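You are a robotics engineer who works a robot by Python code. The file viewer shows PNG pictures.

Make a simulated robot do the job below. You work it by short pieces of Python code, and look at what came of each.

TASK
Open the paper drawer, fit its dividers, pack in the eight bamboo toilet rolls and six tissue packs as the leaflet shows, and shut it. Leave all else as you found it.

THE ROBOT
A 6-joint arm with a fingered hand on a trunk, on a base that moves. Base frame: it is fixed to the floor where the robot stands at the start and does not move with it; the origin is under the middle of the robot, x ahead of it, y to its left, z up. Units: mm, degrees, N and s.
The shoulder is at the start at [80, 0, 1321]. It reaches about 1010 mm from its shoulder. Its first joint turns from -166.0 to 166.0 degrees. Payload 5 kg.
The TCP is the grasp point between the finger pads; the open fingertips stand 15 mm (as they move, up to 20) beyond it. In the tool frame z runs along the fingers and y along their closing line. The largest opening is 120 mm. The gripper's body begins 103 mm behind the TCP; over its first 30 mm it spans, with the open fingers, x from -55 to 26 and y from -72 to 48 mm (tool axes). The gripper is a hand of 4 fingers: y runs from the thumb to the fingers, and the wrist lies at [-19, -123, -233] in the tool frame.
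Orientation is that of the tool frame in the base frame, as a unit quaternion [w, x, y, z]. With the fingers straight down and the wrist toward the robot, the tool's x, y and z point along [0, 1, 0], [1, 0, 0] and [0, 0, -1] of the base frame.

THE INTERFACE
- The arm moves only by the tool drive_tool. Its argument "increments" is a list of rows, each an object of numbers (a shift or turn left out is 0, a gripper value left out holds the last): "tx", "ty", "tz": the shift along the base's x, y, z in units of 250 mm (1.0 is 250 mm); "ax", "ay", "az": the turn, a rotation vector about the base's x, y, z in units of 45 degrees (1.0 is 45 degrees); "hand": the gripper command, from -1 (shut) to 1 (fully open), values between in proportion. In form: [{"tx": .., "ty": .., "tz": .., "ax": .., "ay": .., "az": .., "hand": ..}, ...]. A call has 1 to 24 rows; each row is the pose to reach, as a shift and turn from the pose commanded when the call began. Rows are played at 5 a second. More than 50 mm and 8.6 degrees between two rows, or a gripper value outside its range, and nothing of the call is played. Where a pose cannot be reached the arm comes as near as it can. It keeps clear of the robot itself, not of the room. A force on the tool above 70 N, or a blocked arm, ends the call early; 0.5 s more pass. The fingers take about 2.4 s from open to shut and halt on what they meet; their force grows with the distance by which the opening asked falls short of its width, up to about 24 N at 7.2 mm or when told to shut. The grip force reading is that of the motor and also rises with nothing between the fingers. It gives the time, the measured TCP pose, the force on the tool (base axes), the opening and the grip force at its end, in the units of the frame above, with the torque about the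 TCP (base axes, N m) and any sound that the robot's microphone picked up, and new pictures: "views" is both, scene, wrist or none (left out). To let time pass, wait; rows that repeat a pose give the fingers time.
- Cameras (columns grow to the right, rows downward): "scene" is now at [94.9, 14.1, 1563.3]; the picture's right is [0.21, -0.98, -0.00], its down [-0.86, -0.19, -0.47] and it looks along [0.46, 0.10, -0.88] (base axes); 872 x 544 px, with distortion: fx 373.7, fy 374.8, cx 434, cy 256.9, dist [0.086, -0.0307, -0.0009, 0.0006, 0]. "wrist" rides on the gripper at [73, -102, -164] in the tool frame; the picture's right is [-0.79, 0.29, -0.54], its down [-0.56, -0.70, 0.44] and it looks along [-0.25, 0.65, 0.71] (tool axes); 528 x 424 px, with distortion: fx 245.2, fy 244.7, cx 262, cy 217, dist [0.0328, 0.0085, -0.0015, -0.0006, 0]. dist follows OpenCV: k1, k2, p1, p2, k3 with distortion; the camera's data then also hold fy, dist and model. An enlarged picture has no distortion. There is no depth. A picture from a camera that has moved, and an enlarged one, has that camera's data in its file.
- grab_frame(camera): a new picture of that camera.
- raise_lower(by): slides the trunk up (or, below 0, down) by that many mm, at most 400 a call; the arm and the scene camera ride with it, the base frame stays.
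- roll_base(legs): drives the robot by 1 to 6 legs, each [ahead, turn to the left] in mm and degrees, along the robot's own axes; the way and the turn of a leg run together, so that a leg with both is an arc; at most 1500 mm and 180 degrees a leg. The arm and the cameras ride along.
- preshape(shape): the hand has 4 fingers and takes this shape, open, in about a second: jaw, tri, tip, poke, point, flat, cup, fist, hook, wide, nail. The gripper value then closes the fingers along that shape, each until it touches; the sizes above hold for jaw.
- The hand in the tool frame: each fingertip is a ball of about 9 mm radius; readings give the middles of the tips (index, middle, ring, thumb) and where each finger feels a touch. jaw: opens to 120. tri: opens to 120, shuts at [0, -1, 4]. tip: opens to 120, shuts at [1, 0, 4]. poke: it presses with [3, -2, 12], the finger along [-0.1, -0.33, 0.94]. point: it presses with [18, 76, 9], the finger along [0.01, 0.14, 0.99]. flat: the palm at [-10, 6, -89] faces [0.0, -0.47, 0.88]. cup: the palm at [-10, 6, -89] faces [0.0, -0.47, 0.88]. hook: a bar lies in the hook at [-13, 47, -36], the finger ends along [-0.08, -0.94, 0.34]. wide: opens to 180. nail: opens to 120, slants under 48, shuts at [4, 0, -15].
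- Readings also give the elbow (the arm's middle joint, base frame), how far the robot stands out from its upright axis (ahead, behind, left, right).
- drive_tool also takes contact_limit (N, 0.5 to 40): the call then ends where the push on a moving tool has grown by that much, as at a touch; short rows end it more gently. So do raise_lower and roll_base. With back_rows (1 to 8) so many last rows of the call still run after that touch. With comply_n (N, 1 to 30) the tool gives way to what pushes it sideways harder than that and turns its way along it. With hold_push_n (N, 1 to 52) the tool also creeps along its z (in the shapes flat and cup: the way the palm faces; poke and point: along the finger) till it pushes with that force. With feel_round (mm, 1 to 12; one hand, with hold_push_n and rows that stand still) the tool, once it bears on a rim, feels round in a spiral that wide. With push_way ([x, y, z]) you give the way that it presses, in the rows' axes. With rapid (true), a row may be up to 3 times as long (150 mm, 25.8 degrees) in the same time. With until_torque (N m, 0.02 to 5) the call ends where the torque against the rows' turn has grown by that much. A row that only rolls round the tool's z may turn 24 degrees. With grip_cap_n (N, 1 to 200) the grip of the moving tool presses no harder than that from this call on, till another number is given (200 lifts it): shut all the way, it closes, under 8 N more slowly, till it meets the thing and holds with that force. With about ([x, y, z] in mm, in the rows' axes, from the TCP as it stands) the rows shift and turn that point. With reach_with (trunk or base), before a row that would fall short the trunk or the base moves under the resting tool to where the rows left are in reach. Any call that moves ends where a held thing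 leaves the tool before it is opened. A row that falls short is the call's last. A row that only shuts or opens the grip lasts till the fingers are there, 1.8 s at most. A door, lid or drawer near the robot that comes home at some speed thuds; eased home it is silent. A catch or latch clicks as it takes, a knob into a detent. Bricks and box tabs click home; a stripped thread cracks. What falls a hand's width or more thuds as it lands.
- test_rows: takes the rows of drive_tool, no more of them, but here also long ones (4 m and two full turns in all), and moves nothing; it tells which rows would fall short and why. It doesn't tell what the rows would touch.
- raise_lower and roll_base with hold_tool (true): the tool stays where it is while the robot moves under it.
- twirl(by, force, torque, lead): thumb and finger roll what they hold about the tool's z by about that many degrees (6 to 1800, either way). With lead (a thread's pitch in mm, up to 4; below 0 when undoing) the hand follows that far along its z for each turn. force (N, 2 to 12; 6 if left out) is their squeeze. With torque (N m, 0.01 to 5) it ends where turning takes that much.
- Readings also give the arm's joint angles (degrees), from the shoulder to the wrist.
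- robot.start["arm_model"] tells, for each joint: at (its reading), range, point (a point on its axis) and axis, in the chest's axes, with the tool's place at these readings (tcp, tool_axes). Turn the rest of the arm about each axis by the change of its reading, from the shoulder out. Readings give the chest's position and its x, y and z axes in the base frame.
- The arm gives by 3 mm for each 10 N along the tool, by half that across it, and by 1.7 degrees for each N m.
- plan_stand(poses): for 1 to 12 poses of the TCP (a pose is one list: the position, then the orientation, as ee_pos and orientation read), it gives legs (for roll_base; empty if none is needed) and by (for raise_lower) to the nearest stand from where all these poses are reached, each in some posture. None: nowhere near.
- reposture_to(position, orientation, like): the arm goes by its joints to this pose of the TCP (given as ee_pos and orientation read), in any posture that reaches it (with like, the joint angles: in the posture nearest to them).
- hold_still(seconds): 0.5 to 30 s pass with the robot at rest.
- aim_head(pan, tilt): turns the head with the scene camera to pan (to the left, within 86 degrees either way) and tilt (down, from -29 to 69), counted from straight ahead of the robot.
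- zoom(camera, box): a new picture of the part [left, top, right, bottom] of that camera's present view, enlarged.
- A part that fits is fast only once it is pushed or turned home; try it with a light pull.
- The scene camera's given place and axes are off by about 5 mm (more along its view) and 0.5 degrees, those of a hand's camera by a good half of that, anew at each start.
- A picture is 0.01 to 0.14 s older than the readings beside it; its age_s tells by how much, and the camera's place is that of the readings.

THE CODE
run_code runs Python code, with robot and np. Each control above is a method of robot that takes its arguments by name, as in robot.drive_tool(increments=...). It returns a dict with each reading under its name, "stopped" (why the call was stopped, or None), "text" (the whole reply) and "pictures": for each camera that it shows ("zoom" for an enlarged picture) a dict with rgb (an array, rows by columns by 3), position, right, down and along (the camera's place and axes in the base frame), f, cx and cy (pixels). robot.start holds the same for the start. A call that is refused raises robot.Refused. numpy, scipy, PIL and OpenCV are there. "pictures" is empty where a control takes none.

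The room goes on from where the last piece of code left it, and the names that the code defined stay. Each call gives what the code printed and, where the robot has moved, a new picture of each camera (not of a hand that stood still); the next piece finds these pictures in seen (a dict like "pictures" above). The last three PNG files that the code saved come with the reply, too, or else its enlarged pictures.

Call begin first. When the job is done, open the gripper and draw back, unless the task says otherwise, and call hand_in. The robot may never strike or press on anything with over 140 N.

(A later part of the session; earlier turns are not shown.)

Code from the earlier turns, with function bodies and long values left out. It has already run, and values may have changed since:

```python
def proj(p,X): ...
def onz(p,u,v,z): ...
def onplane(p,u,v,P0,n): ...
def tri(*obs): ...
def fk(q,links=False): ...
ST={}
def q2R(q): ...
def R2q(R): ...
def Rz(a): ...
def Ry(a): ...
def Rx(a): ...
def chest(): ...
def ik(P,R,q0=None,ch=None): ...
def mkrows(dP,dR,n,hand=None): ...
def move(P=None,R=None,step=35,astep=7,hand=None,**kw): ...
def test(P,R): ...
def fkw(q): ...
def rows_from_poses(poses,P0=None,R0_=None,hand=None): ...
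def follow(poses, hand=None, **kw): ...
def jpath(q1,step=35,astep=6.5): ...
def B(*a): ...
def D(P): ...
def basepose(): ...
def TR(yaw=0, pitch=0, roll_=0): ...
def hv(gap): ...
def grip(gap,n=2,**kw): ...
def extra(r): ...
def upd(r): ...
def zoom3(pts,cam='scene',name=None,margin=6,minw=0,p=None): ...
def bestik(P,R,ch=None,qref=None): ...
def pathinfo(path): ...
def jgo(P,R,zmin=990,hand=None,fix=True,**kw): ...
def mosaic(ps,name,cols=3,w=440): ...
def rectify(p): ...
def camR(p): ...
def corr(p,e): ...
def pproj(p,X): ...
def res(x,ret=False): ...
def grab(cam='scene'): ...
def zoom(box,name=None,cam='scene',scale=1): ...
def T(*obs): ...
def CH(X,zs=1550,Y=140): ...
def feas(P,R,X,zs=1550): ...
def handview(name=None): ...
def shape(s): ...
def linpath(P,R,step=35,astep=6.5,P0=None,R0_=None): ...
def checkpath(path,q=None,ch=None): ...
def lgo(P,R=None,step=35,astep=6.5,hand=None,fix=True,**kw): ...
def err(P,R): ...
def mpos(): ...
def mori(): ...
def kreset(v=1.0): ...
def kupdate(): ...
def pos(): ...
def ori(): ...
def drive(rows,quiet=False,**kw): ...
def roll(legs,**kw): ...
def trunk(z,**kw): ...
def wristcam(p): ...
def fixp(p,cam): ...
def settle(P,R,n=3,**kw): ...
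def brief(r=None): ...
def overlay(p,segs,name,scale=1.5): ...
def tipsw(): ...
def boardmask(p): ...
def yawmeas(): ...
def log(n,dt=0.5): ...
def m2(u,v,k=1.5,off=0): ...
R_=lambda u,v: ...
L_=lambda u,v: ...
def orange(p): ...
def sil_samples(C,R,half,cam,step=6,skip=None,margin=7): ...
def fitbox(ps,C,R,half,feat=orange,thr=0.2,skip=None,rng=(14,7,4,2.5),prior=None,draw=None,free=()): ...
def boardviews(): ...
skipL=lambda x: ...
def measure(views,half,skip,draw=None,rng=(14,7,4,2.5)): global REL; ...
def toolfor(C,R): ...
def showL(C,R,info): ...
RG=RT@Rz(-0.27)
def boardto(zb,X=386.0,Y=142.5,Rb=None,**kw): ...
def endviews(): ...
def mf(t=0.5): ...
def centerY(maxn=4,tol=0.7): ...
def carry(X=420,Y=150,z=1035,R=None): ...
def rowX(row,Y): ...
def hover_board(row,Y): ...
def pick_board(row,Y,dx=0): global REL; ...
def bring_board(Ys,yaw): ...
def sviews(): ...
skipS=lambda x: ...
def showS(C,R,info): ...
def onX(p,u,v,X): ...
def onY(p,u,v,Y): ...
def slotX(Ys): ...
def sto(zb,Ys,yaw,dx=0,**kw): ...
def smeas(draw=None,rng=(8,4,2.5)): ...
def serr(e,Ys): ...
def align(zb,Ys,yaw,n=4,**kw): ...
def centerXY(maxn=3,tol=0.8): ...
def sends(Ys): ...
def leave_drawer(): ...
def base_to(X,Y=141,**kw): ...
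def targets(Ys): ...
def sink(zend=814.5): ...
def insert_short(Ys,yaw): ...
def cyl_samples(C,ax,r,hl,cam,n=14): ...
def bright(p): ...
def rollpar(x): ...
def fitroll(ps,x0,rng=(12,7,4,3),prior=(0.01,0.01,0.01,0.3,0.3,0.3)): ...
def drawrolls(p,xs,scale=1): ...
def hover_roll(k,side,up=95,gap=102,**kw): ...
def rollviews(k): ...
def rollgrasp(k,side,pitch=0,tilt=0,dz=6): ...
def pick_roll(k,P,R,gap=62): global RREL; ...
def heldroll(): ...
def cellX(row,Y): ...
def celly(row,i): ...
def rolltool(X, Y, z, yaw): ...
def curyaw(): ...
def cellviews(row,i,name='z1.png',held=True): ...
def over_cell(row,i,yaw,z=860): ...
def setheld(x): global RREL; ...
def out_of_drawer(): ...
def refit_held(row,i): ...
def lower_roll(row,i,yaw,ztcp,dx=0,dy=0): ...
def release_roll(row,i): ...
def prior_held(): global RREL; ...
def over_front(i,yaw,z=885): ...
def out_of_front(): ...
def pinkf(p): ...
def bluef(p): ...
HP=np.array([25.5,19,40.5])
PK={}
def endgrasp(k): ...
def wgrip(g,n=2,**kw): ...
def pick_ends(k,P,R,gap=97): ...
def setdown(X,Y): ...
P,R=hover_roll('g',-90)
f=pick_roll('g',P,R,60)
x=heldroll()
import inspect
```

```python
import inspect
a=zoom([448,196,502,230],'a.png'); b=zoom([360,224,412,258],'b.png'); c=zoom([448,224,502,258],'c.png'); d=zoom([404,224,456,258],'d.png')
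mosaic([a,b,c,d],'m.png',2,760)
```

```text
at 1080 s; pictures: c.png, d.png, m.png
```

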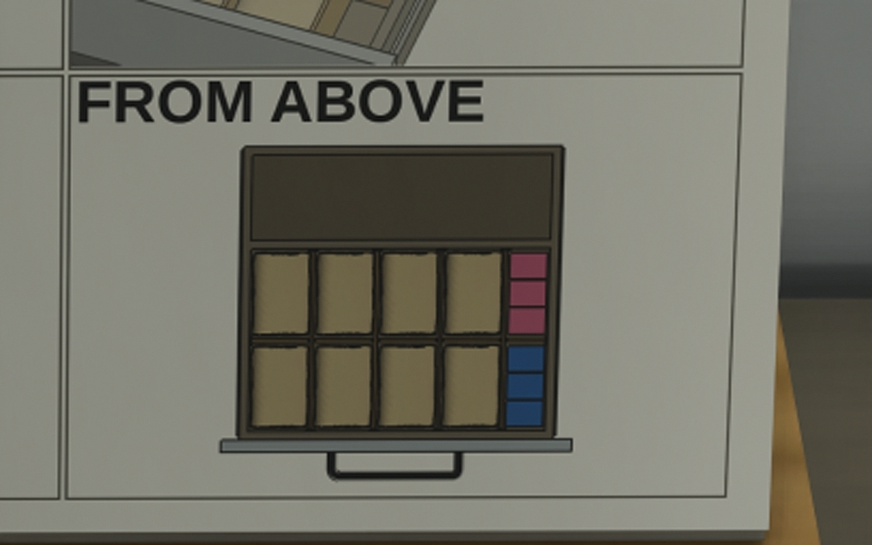

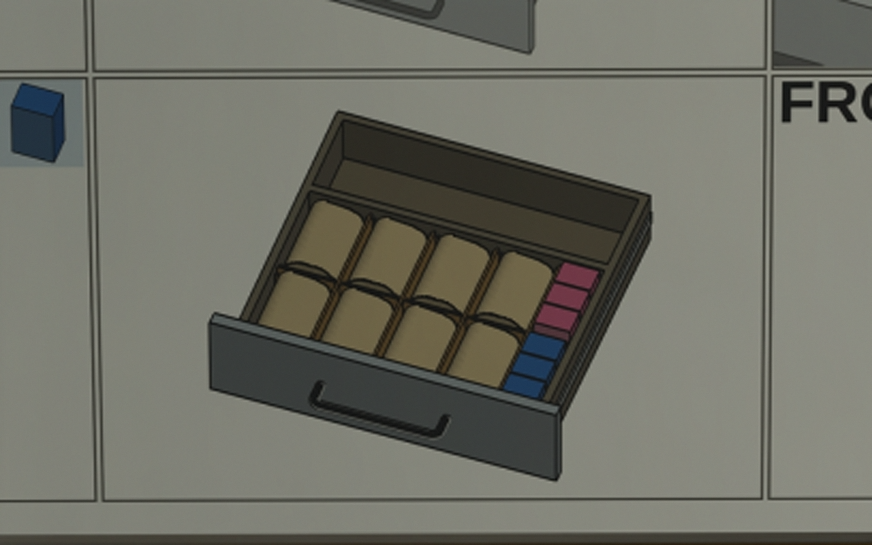

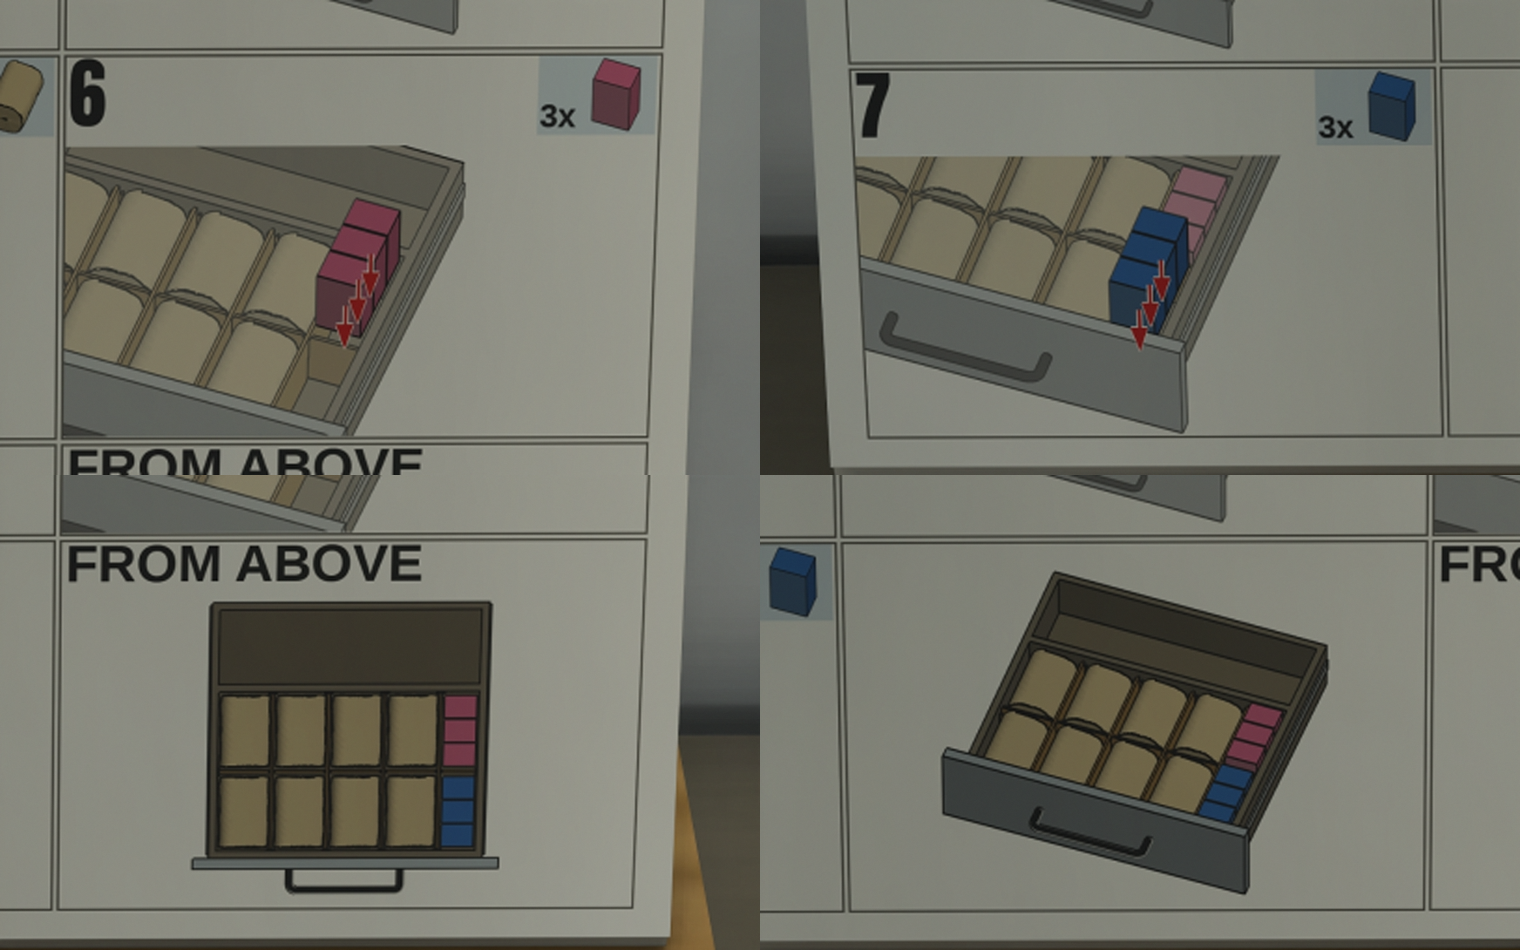

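```python
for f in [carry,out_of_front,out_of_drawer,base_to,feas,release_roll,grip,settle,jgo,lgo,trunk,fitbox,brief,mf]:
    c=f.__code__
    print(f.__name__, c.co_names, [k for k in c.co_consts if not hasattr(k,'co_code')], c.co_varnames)
print(basepose(), D(pos()), curyaw())
for k in PK: print(k, np.round(D(PK[k][0]),1))
print(HP)
for k,(x,y,yw) in dict(p1=(852.8,575.6,-7.5),p3=(867.3,-276.7,-6.9),b1=(602.9,-203.8,55.3),b2=(592.9,-280.6,-11),b3=(772.5,-47.4,69.4)).items():
    for X in (100,200):
        for zs in (1400,1480,1550):
            print(k,X,zs,feas(B(x,y,938),TR(yw),X,zs), feas(B(x,y,1040),TR(yw),X,zs))
```

```text
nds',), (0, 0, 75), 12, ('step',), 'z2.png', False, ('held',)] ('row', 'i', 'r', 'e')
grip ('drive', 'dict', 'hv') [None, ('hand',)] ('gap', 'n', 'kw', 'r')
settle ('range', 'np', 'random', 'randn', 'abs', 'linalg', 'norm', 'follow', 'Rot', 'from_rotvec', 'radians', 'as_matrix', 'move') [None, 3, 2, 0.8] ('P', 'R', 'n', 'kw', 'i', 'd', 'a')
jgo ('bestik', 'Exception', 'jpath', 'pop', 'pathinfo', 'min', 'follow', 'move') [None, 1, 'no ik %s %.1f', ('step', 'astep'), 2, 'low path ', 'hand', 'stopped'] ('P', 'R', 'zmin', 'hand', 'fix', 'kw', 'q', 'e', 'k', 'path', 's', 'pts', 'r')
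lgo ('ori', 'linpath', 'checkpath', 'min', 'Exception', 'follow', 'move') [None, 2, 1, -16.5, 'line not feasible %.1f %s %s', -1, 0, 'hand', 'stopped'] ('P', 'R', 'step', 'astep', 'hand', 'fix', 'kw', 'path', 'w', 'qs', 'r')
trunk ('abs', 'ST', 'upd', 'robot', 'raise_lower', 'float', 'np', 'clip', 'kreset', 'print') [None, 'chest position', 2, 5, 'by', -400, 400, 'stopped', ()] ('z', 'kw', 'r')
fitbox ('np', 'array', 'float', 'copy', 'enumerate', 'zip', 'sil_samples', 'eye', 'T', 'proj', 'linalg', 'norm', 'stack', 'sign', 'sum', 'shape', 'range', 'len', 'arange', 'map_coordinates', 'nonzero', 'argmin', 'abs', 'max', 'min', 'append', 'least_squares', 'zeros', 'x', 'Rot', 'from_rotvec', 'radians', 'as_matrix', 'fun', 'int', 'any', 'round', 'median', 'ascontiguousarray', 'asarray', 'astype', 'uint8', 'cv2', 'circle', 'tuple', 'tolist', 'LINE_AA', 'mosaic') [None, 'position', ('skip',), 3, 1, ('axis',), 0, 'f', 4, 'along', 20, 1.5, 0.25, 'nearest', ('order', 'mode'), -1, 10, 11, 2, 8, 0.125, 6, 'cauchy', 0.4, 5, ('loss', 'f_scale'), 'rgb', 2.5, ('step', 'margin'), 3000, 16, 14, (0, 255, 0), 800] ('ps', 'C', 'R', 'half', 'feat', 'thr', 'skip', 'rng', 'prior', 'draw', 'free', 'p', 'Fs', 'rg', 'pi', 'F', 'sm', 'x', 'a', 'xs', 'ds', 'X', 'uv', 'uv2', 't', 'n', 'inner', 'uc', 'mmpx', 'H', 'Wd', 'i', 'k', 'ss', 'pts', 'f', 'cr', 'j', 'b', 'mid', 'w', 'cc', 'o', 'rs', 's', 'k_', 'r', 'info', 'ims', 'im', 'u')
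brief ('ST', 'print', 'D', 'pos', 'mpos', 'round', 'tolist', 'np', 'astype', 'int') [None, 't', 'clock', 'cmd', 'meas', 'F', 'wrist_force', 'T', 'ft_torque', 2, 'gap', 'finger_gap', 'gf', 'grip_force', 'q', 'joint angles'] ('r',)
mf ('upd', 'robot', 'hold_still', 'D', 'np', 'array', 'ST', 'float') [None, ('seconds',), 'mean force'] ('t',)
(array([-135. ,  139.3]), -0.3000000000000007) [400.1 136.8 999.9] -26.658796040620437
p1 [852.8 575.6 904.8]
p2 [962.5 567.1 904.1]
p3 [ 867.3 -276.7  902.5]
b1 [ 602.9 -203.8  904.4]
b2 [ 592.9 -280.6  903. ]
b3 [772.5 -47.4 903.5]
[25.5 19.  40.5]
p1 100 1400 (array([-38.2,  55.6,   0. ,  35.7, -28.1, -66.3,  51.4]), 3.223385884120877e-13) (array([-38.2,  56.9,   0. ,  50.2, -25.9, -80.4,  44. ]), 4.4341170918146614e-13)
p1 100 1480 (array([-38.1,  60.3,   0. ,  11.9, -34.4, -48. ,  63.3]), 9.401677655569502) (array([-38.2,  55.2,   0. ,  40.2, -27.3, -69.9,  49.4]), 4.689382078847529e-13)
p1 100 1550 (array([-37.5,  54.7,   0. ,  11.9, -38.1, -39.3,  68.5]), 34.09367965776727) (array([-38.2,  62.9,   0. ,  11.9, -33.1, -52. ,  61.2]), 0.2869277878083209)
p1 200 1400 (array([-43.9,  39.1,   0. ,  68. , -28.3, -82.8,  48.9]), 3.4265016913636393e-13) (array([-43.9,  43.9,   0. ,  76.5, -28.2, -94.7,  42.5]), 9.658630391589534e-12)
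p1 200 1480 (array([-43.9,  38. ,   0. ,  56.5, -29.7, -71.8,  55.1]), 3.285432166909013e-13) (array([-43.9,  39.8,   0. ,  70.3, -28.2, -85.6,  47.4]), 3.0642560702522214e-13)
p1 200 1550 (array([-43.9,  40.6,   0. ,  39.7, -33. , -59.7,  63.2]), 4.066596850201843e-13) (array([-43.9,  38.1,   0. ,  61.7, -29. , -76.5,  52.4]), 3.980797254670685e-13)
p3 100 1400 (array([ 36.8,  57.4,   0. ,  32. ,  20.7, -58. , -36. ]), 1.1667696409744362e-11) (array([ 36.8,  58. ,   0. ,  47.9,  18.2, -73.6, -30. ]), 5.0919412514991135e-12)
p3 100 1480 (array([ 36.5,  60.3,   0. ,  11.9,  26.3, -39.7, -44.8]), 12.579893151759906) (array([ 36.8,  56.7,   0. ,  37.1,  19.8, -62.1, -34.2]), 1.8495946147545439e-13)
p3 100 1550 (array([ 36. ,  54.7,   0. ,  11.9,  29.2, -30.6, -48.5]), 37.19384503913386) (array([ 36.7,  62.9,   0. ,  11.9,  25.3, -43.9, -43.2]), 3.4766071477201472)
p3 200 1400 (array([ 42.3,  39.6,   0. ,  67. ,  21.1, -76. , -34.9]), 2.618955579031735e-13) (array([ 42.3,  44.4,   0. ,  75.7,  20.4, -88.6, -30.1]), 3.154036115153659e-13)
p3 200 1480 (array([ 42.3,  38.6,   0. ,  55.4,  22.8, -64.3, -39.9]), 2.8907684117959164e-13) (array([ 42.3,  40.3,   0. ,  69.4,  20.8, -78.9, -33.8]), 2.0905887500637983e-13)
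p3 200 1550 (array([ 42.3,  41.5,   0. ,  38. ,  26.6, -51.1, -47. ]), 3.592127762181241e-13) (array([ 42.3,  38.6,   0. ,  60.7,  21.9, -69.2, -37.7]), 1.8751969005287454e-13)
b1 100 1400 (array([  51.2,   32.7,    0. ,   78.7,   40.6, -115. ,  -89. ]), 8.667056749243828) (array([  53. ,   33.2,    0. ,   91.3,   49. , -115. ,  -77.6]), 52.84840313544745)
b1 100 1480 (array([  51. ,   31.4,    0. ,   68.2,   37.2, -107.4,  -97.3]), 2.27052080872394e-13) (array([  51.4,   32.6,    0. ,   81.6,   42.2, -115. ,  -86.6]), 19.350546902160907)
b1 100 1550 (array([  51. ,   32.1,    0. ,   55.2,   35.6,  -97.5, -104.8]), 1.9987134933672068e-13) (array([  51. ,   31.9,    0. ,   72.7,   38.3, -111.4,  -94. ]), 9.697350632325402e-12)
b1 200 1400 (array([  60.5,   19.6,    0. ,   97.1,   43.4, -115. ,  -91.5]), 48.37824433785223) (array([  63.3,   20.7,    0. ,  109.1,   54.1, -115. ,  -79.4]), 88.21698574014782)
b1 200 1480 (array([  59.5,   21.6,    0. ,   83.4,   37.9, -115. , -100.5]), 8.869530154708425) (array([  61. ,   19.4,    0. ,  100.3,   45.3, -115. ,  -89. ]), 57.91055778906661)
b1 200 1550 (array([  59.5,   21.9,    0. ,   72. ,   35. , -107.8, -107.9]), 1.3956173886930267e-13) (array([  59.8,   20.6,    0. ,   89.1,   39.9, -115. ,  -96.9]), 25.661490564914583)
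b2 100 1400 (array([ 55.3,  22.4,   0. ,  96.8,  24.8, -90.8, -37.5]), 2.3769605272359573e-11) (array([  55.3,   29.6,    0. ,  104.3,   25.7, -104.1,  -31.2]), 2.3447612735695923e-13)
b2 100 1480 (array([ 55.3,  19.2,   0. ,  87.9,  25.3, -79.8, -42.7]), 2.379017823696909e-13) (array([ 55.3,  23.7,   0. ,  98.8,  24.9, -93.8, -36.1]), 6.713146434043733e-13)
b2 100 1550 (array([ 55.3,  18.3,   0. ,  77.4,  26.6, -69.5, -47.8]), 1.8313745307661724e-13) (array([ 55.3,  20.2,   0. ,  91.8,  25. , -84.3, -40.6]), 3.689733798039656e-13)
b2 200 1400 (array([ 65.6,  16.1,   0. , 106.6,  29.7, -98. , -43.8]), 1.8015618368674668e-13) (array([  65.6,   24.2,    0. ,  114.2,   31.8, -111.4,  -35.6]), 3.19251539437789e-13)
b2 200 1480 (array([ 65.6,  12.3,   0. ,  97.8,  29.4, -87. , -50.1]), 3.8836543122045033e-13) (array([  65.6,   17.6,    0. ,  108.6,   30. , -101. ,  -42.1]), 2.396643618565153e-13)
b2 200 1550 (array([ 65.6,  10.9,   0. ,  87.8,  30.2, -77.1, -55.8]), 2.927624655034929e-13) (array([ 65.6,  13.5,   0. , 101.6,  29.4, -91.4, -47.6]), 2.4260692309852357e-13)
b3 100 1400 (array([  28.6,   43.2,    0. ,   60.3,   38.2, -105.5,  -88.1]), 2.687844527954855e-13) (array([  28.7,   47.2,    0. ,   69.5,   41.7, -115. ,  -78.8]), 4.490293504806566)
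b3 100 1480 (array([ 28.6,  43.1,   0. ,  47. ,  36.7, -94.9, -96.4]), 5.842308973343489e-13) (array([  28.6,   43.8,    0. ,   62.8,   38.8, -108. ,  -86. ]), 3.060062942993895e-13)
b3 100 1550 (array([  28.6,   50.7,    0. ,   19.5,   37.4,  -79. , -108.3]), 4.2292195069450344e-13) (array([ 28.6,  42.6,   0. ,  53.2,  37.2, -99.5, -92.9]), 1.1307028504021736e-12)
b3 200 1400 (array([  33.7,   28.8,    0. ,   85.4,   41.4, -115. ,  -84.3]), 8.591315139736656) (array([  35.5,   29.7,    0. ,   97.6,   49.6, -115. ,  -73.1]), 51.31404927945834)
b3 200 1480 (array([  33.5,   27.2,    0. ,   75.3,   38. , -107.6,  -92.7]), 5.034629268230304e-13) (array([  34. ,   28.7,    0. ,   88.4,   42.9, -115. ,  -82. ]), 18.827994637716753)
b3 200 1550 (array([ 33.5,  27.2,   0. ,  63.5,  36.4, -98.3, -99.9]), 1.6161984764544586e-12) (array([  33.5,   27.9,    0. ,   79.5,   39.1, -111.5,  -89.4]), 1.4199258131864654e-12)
at 1080 s; pictures: none, as the robot has not moved
```

```python
def tuck(dx=450,z=1040,yaw=0):
    bx=basepose()[0][0]
    return lgo(B(bx+dx,141,z),TR(yaw))
tuck()
base_to(190)
brief()
grip(76,3)
lgo(B(740,520,1040),TR(-7.5))
lgo(B(845,575,1010),TR(-7.5))
settle(B(845,575,1010),TR(-7.5))
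brief()
def packviews(C,R,half=None,name='z1.png',pad=25):
    half=HP if half is None else half
    pts=[C+R@((half+pad)*np.array([a,b,c])) for a in (-1,1) for b in (-1,1) for c in (-1,1)]
    return [zoom3(pts,'scene'),zoom3(pts,'wrist')]
ps=packviews(*PK['p1'])
mosaic(ps,'m.png',2,760)
```

```text
desk frame (array([187.4, 137.9]), -0.3000000000000007)
t 1084.7 cmd [ 636.7  140.2 1039.4] meas [ 636.7  140.2 1039.4] F [0.2 0.3 0.1] T [0.01, -0.04, 0.03] gap 86.6 gf 0.1 q [4, -16, 0, 134, 2, -81, -4]
t 1093.8 cmd [ 845.  575. 1010.] meas [ 845.9  574.1 1009.5] F [-0.7  0.7 -0.5] T [0.01, 0.01, 0.02] gap 76.1 gf 0.0 q [-44, 39, 0, 56, -30, -72, 55]
at 1094 s; pictures: scene, wrist, m.png
```

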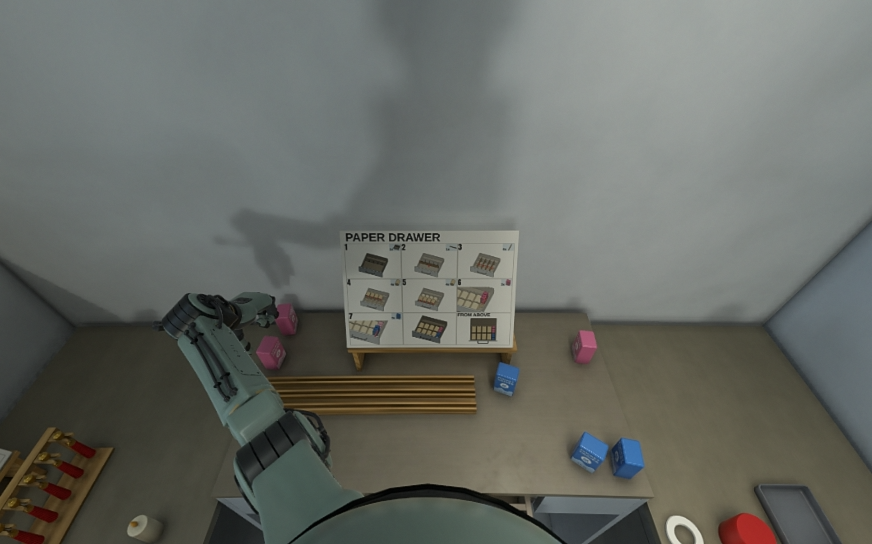

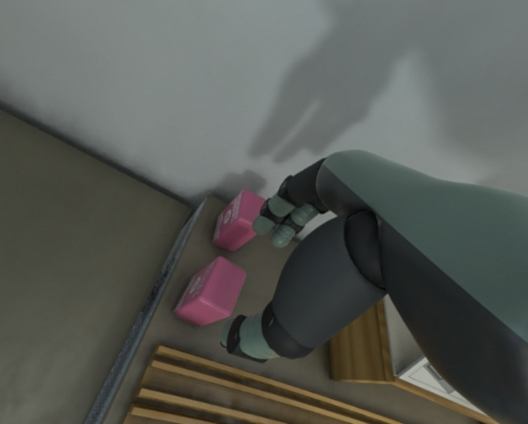

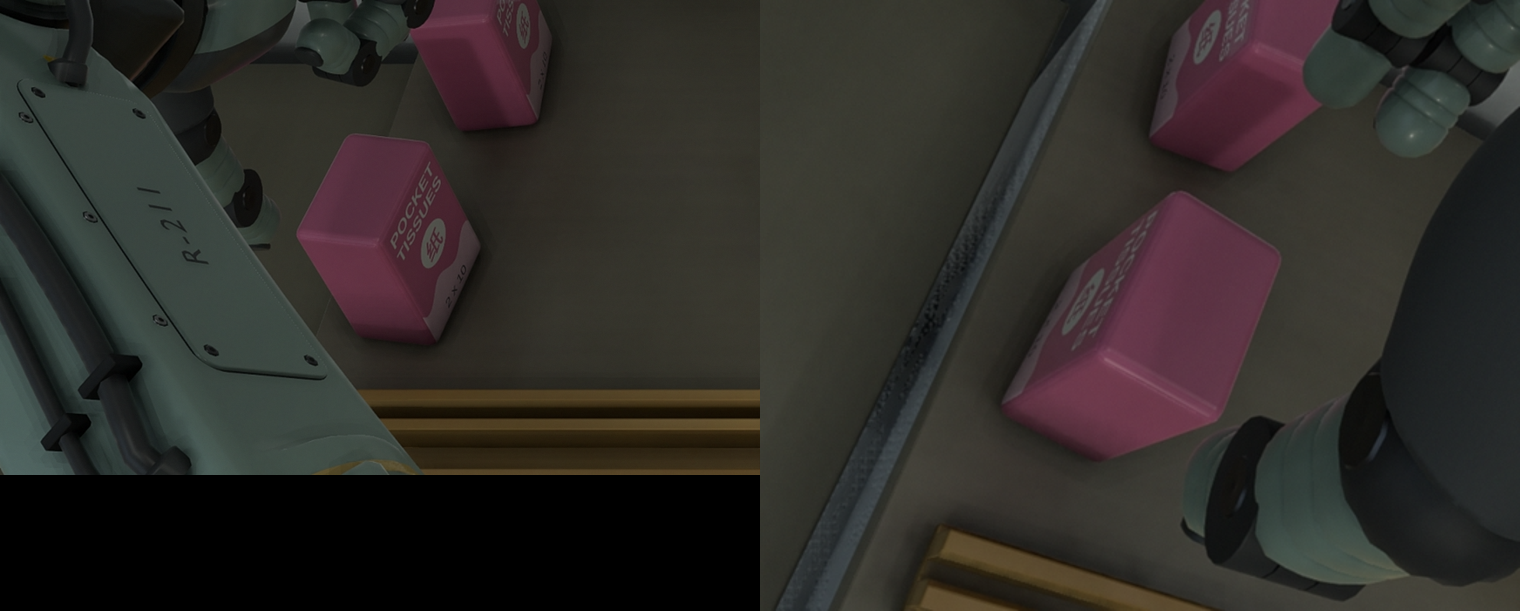

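```python
def yawof(R,ax=0):
    v=D(R[:,ax]); return np.degrees(np.arctan2(v[1],v[0]))
def boxsegs(C,R,h):
    cs={(a,b,c):C+R@(h*np.array([a,b,c])) for a in (-1,1) for b in (-1,1) for c in (-1,1)}
    return [(cs[k],cs[l]) for k in cs for l in cs if k<l and sum(x!=y for x,y in zip(k,l))==1]
out=fitbox(ps,*PK['p1'],HP,feat=pinkf,thr=0.11,free=(0,1,2),draw='z1.png')
print(out)
print(D(out[0]),yawof(out[1]))
```

```text
(array([932.3, 433. , 914.5]), array([[ 1. ,  0.3, -0. ],
       [-0.3,  1. , -0. ],
       [ 0. ,  0. ,  1. ]]), array([24.6, 17.9, 31.7]), [(66, 0.09), (62, 0.14)])
[852.  575.  914.5] -7.109546067463127
at 1094 s; pictures: z1.png
```

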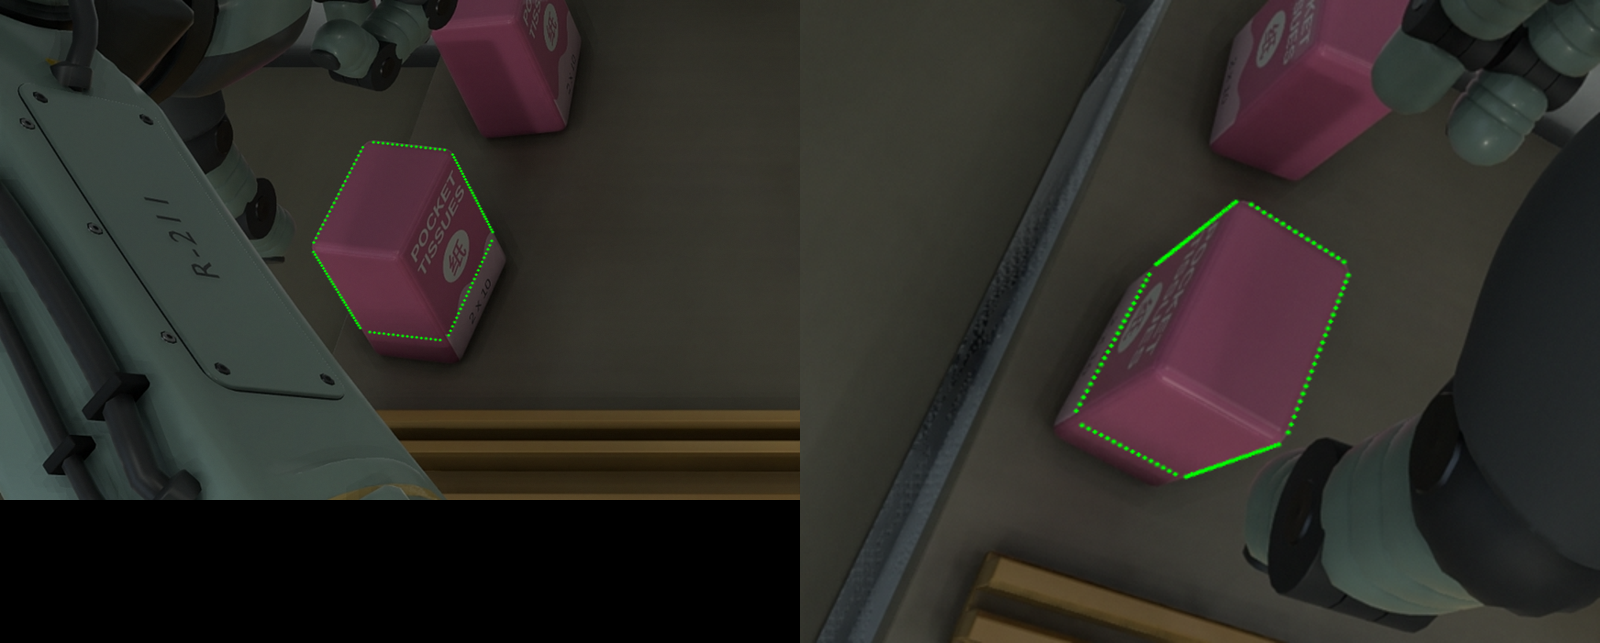

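```python
C1=np.array([852,575.]); y1=-7.1
R1=TR(y1)
move(B(*C1,975),R1)
r=move(B(*C1,943),R1,step=10,contact_limit=4)
print(r['stopped']); brief()
print(np.round(tipsw(),1) if not isinstance(tipsw(),dict) else tipsw())
r=grip(58,3,grip_cap_n=4); brief(); print(extra(r))
print(np.round(tipsw(),1))
ps=packviews(*PK['p1']); mosaic(ps,'m.png',2,760)
```

```text
None
t 1096.5 cmd [851.9 575.  943. ] meas [851.2 575.2 942.9] F [0.3 0.9 0.4] T [-0.02, 0.01, -0.03] gap 76.1 gf 0.1 q [-44, 42, 0, 38, -33, -59, 62]
[[ 980.1  430.6  938. ]
 [ 974.1  408.9  938.7]
 [ 915.3  404.8 1008.3]
 [ 886.2  446.1  938.8]]
t 1097.9 cmd [851.9 575.  943. ] meas [851.1 575.  943. ] F [ 0.4 -0.4 -0.2] T [-0.01, -0.0, 0.02] gap 58.6 gf 0.0 q [-44, 42, 0, 38, -33, -59, 62]
[]
[[ 970.8  433.6  937.3]
 [ 965.6  412.1  938. ]
 [ 915.3  404.8 1008.3]
 [ 894.4  443.5  938.9]]
at 1098 s; pictures: scene, wrist, m.png
```

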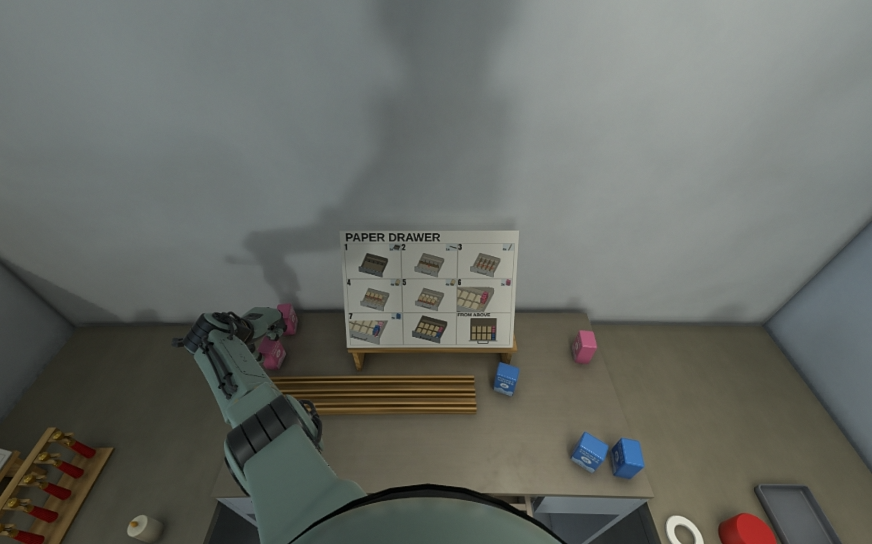

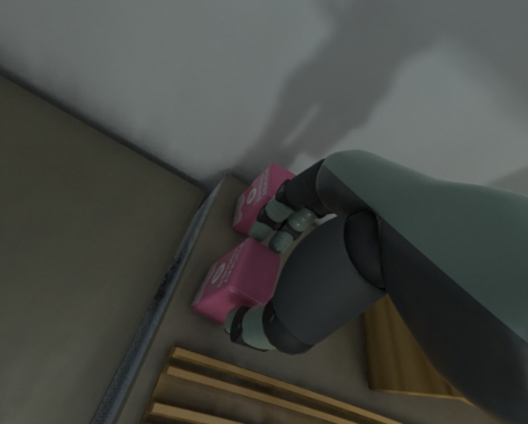

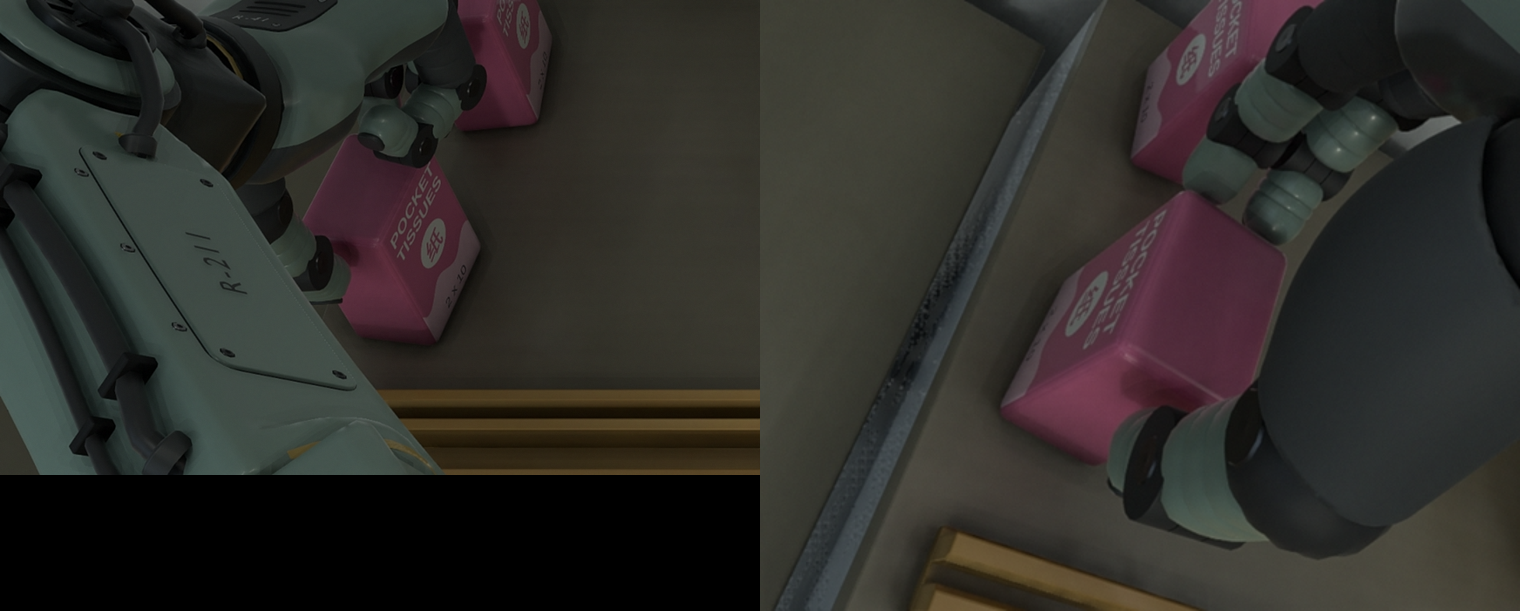

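```python
move(B(*C1,940.5),R1)
r=grip(51,3,grip_cap_n=4); brief(); print(extra(r))
r=grip(47,3,grip_cap_n=4); brief(); print(extra(r))
print(r['text'])
```

```text
t 1099.4 cmd [852.  575.1 940.4] meas [852.1 575.4 940.2] F [ 0.2 -0.6 -0.9] T [0.0, -0.02, -0.02] gap 50.8 gf 0.0 q [-44, 42, 0, 37, -33, -58, 63]
[]
t 1100.5 cmd [852.  575.1 940.4] meas [852.1 575.5 939.7] F [0.4 1.2 0.3] T [0.01, -0.03, 0.0] gap 49.8 gf 4.1 q [-44, 43, 0, 36, -33, -58, 63]
[]
clock: 1100.5
ee_pos: [932.4, 433.5, 939.7]
orientation: [0.0, 0.8, 0.6, 0.0]
wrist_force: [0.6, 1.1, 0.3]
mean force: [-0.08, -0.08, -0.17]
ft_torque: [0.01, -0.03, 0.0]
finger_gap: 49.8
grip_force: 4.1
shape: tri
fingertips: [[10.6, 32.8, 5.2], [-10.8, 33.8, 4.1], [-33.3, -8.0, -72.8], [-0.3, -34.9, 3.3]]
touch: [[11.1, 25.5, 5.4], [-11.1, 26.0, 4.0], -, [-0.2, -27.2, 2.9]]
joint angles: [-43.5, 42.6, 0.0, 36.5, -33.0, -58.3, 62.9]
elbow: [541.2, 266.5, 1275.7]
joints allow a turn about the tool's z of: [10.0, -80.0]
trunk travel left (down, up): [-829.0, 11.0]
robot x, y, heading: [206.7, 106.5, -9.4]
stands out: [737.0, 296.0, 544.0, 338.0]
chest position: [209.0, 106.2, 1550.1]
chest axes: [[0.9869, -0.1611, -0.0001], [0.1611, 0.9869, -0.0001], [0.0001, 0.0001, 1.0]]
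head pan, tilt: [0.0, 45.0]
at 1100 s; pictures: scene, wrist
```

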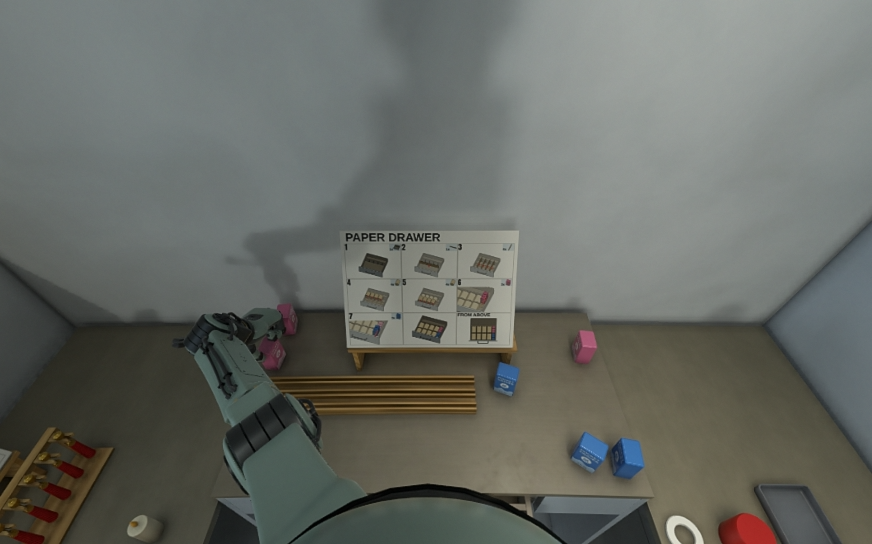

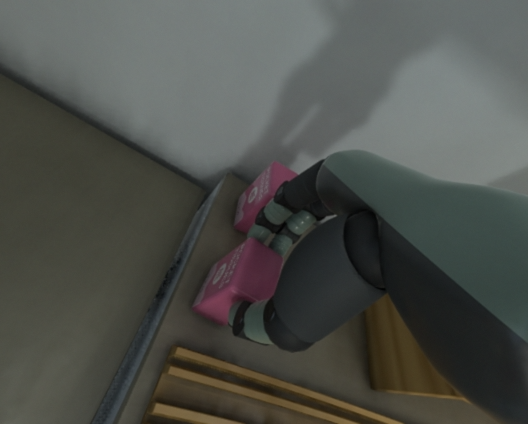

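```python
f0=mf(0.6)
move(B(*C1,960),R1,step=8)
r=move(B(*C1,1040),R1,step=20)
f1=mf(0.6); print(f0,f1); brief()
HPK=np.array([26.5,19.2,43])
def touch():
    return [l for l in ST['text'].split('\n') if l.startswith('touch') or l.startswith('finger_gap')]
print(touch())
# nominal pose of held pack
def heldnom():
    Rt=ori(); P=pos()
    Rb=np.stack([Rt[:,1],Rt[:,0],-Rt[:,2]],1)
    return P+Rt@np.array([0,-0.7,37.0]),Rb
C,Rb=heldnom()
ps=packviews(C,Rb,HPK)
ov=[overlay(p,boxsegs(C,Rb,HPK),'o%d.png'%i,1) for i,p in enumerate(ps)]
```

```text
[ 0.1 -0.1 -0.4] [ 0.2 -0.  -0.5]
t 1103.9 cmd [ 851.7  574.9 1039.9] meas [ 850.9  574.2 1039.9] F [-0.1  0.2 -0.2] T [-0.04, 0.0, 0.0] gap 48.4 gf 5.1 q [-44, 39, 0, 59, -29, -75, 52]
['finger_gap: 48.4', 'touch: [[11.6, 25.8, 4.9], [-10.9, 25.5, 3.2], -, [0.0, -26.0, 3.9]]']
at 1104 s; pictures: scene, wrist, o0.png, o1.png
```

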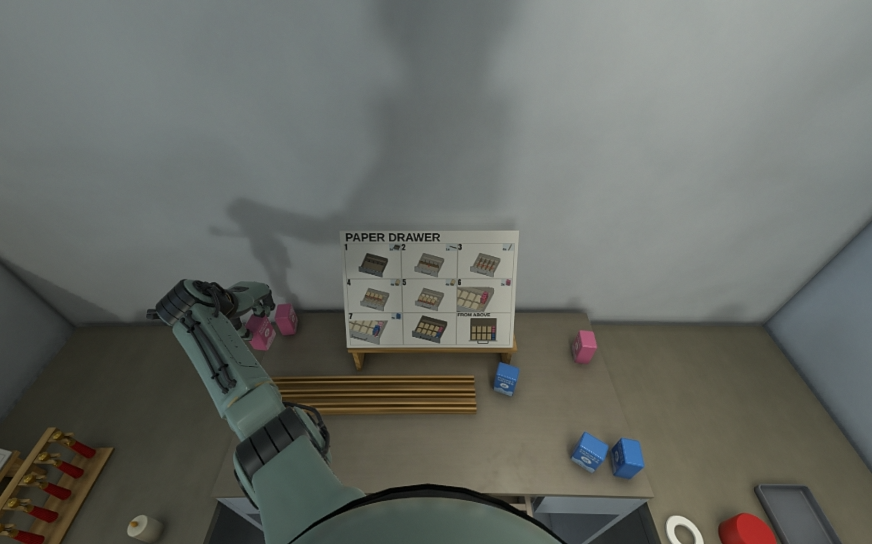

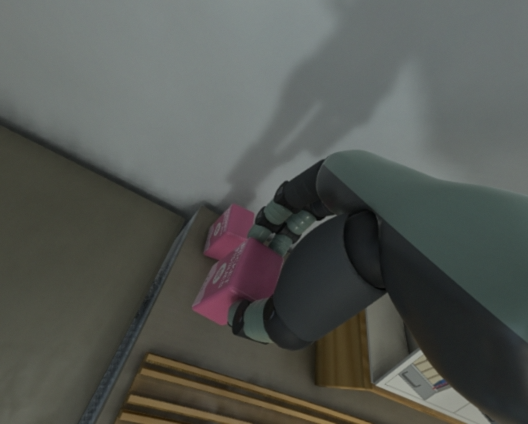

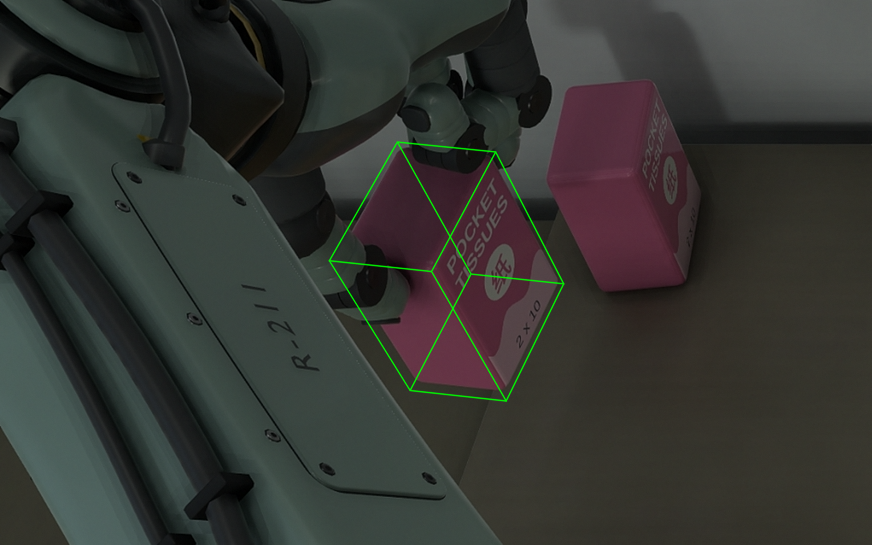

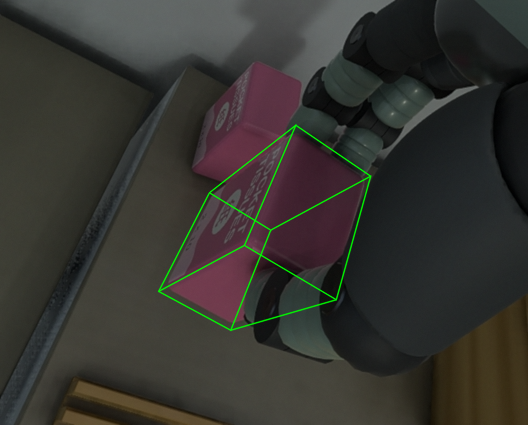

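```python
for X in (-130,-80,-30):
    for P in ((495,-37,823),(495,-37,930),(410,-37,823),(410,-37,930),(362,-37,823),(278,-37,823),(278,-37,940)):
        q,e=feas(B(*P),TR(-90.3),X,1550); print(X,P,np.round(q).astype(int).tolist(),round(e,1))
lgo(B(730,500,1045),TR(-5))
lgo(B(660,141,1045),TR(0))
brief(); print(touch())
```

```text
-130 (495, -37, 823) [6, 27, 0, 43, -39, -71, 98] 0.0
-130 (495, -37, 930) [6, 22, 0, 71, -37, -89, 84] 0.0
-130 (410, -37, 823) [7, 11, 0, 68, -38, -77, 91] 0.0
-130 (410, -37, 930) [7, 9, 0, 89, -37, -92, 80] 0.0
-130 (362, -37, 823) [8, 4, 0, 77, -38, -78, 89] 0.0
-130 (278, -37, 823) [10, -8, 0, 90, -37, -78, 87] 0.0
-130 (278, -37, 940) [10, -9, 0, 111, -36, -94, 75] 0.0
-80 (495, -37, 823) [6, 17, 0, 59, -38, -76, 93] 0.0
-80 (495, -37, 930) [6, 14, 0, 82, -37, -91, 81] 0.0
-80 (410, -37, 823) [8, 4, 0, 77, -38, -78, 89] 0.0
-80 (410, -37, 930) [8, 2, 0, 97, -37, -93, 78] 0.0
-80 (362, -37, 823) [9, -3, 0, 85, -37, -78, 88] 0.0
-80 (278, -37, 823) [12, -15, 0, 96, -37, -76, 86] 0.0
-80 (278, -37, 940) [12, -16, 0, 117, -36, -92, 75] 0.0
-30 (495, -37, 823) [7, 9, 0, 71, -38, -78, 91] 0.0
-30 (495, -37, 930) [7, 7, 0, 92, -37, -93, 79] 0.0
-30 (410, -37, 823) [9, -3, 0, 85, -37, -78, 88] 0.0
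-30 (410, -37, 930) [9, -5, 0, 105, -37, -93, 77] 0.0
-30 (362, -37, 823) [10, -10, 0, 92, -37, -77, 87] 0.0
-30 (278, -37, 823) [14, -21, 0, 101, -38, -73, 85] 0.0
-30 (278, -37, 940) [14, -23, 0, 122, -36, -88, 74] 0.0
t 1108.8 cmd [ 659.8  141.1 1044.3] meas [ 659.5  141.2 1043.1] F [ 0.6  0.3 -0.7] T [-0.03, 0.02, -0.03] gap 48.3 gf 4.0 q [3, -12, 0, 132, 2, -83, -3]
['finger_gap: 48.3', 'touch: [[11.7, 25.4, 4.2], [-11.0, 26.2, 3.9], -, [-0.6, -25.6, 4.3]]']
at 1109 s; pictures: scene, wrist
```

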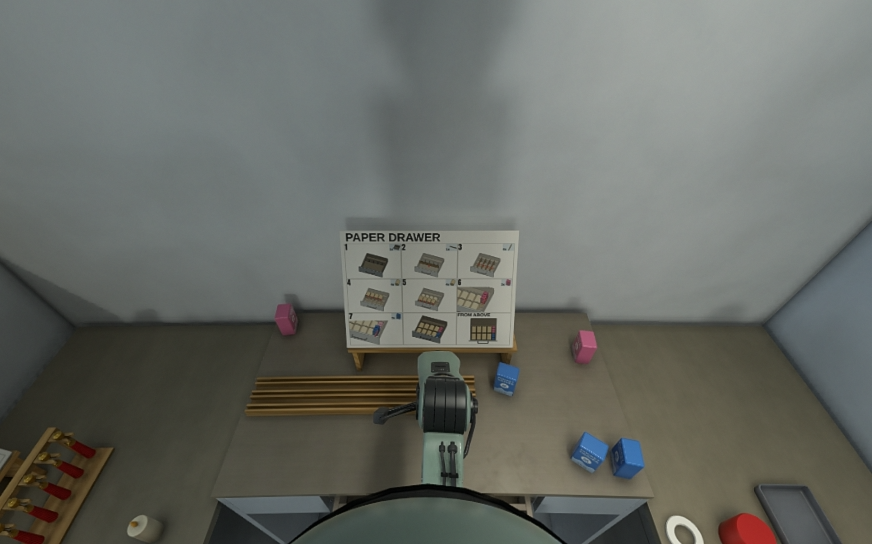

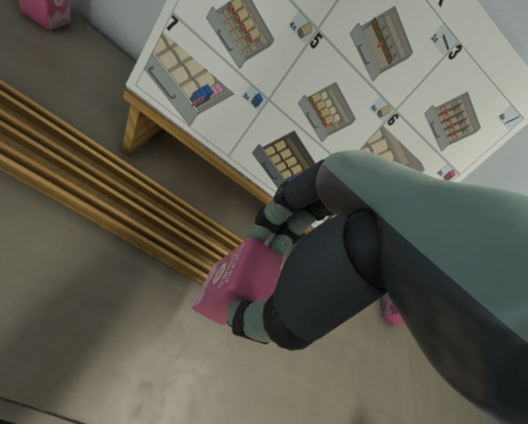

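```python
base_to(-100)
RP=TR(-90.3)
lgo(B(450,20,985),TR(-55))
lgo(B(470,-38,930),RP)
settle(B(470,-38,896),RP)
brief(); print(touch())
print(RG)
def cellsegs():
    s=[]
    for (x0,x1) in ((387,516.5),(252.5,383)):
        for z in (796.5,):
            s.append((B(x0,-7.5,z),B(x1,-7.5,z)))
        s.append((B(x0,-67.3,806),B(x1,-67.3,806)))
    s.append((B(517,-7.5,806),B(517,-67.3,806)))
    s.append((B(387,-7.5,796.5),B(387,-67.3,796.5)))
    s.append((B(383,-7.5,796.5),B(383,-67.3,796.5)))
    s.append((B(252.5,-7.5,806),B(252.5,-67.3,806)))
    return s
def pviews(x0=385,x1=520,held=True,name='m.png',ztop=None):
    pts=[B(x,y,z) for x in (x0-10,x1+10) for y in (-85,10) for z in (760,830)]
    if held:
        C,Rb=heldnom(); pts+= [C+Rb@(HPK*np.array([a,b,c])) for a in (-1,1) for b in (-1,1) for c in (-1,1)]
    ps=[zoom3(pts,'scene'),zoom3(pts,'wrist')]
    return ps
ps=pviews()
C,Rb=heldnom()
for i,p in enumerate(ps): overlay(p,cellsegs()+boxsegs(C,Rb,HPK),'o%d.png'%i,1.6 if i==0 else 2.4)
```

```text
desk frame (array([-94.6, 138.2]), -0.3000000000000007)
t 1119.0 cmd [470. -38. 896.] meas [470.4 -38.7 895.9] F [ 0.7 -0.2 -0.8] T [0.0, -0.03, 0.0] gap 49.3 gf 3.9 q [6, 14, 0, 77, -37, -87, 84]
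['finger_gap: 49.3', 'touch: [[10.4, 26.0, 5.2], [-11.1, 25.5, 4.3], -, [-0.7, -25.4, 3.1]]']
[[ 1.   0.2  0. ]
 [-0.2  1.   0. ]
 [ 0.   0.   1. ]]
at 1119 s; pictures: scene, wrist, o0.png, o1.png
```

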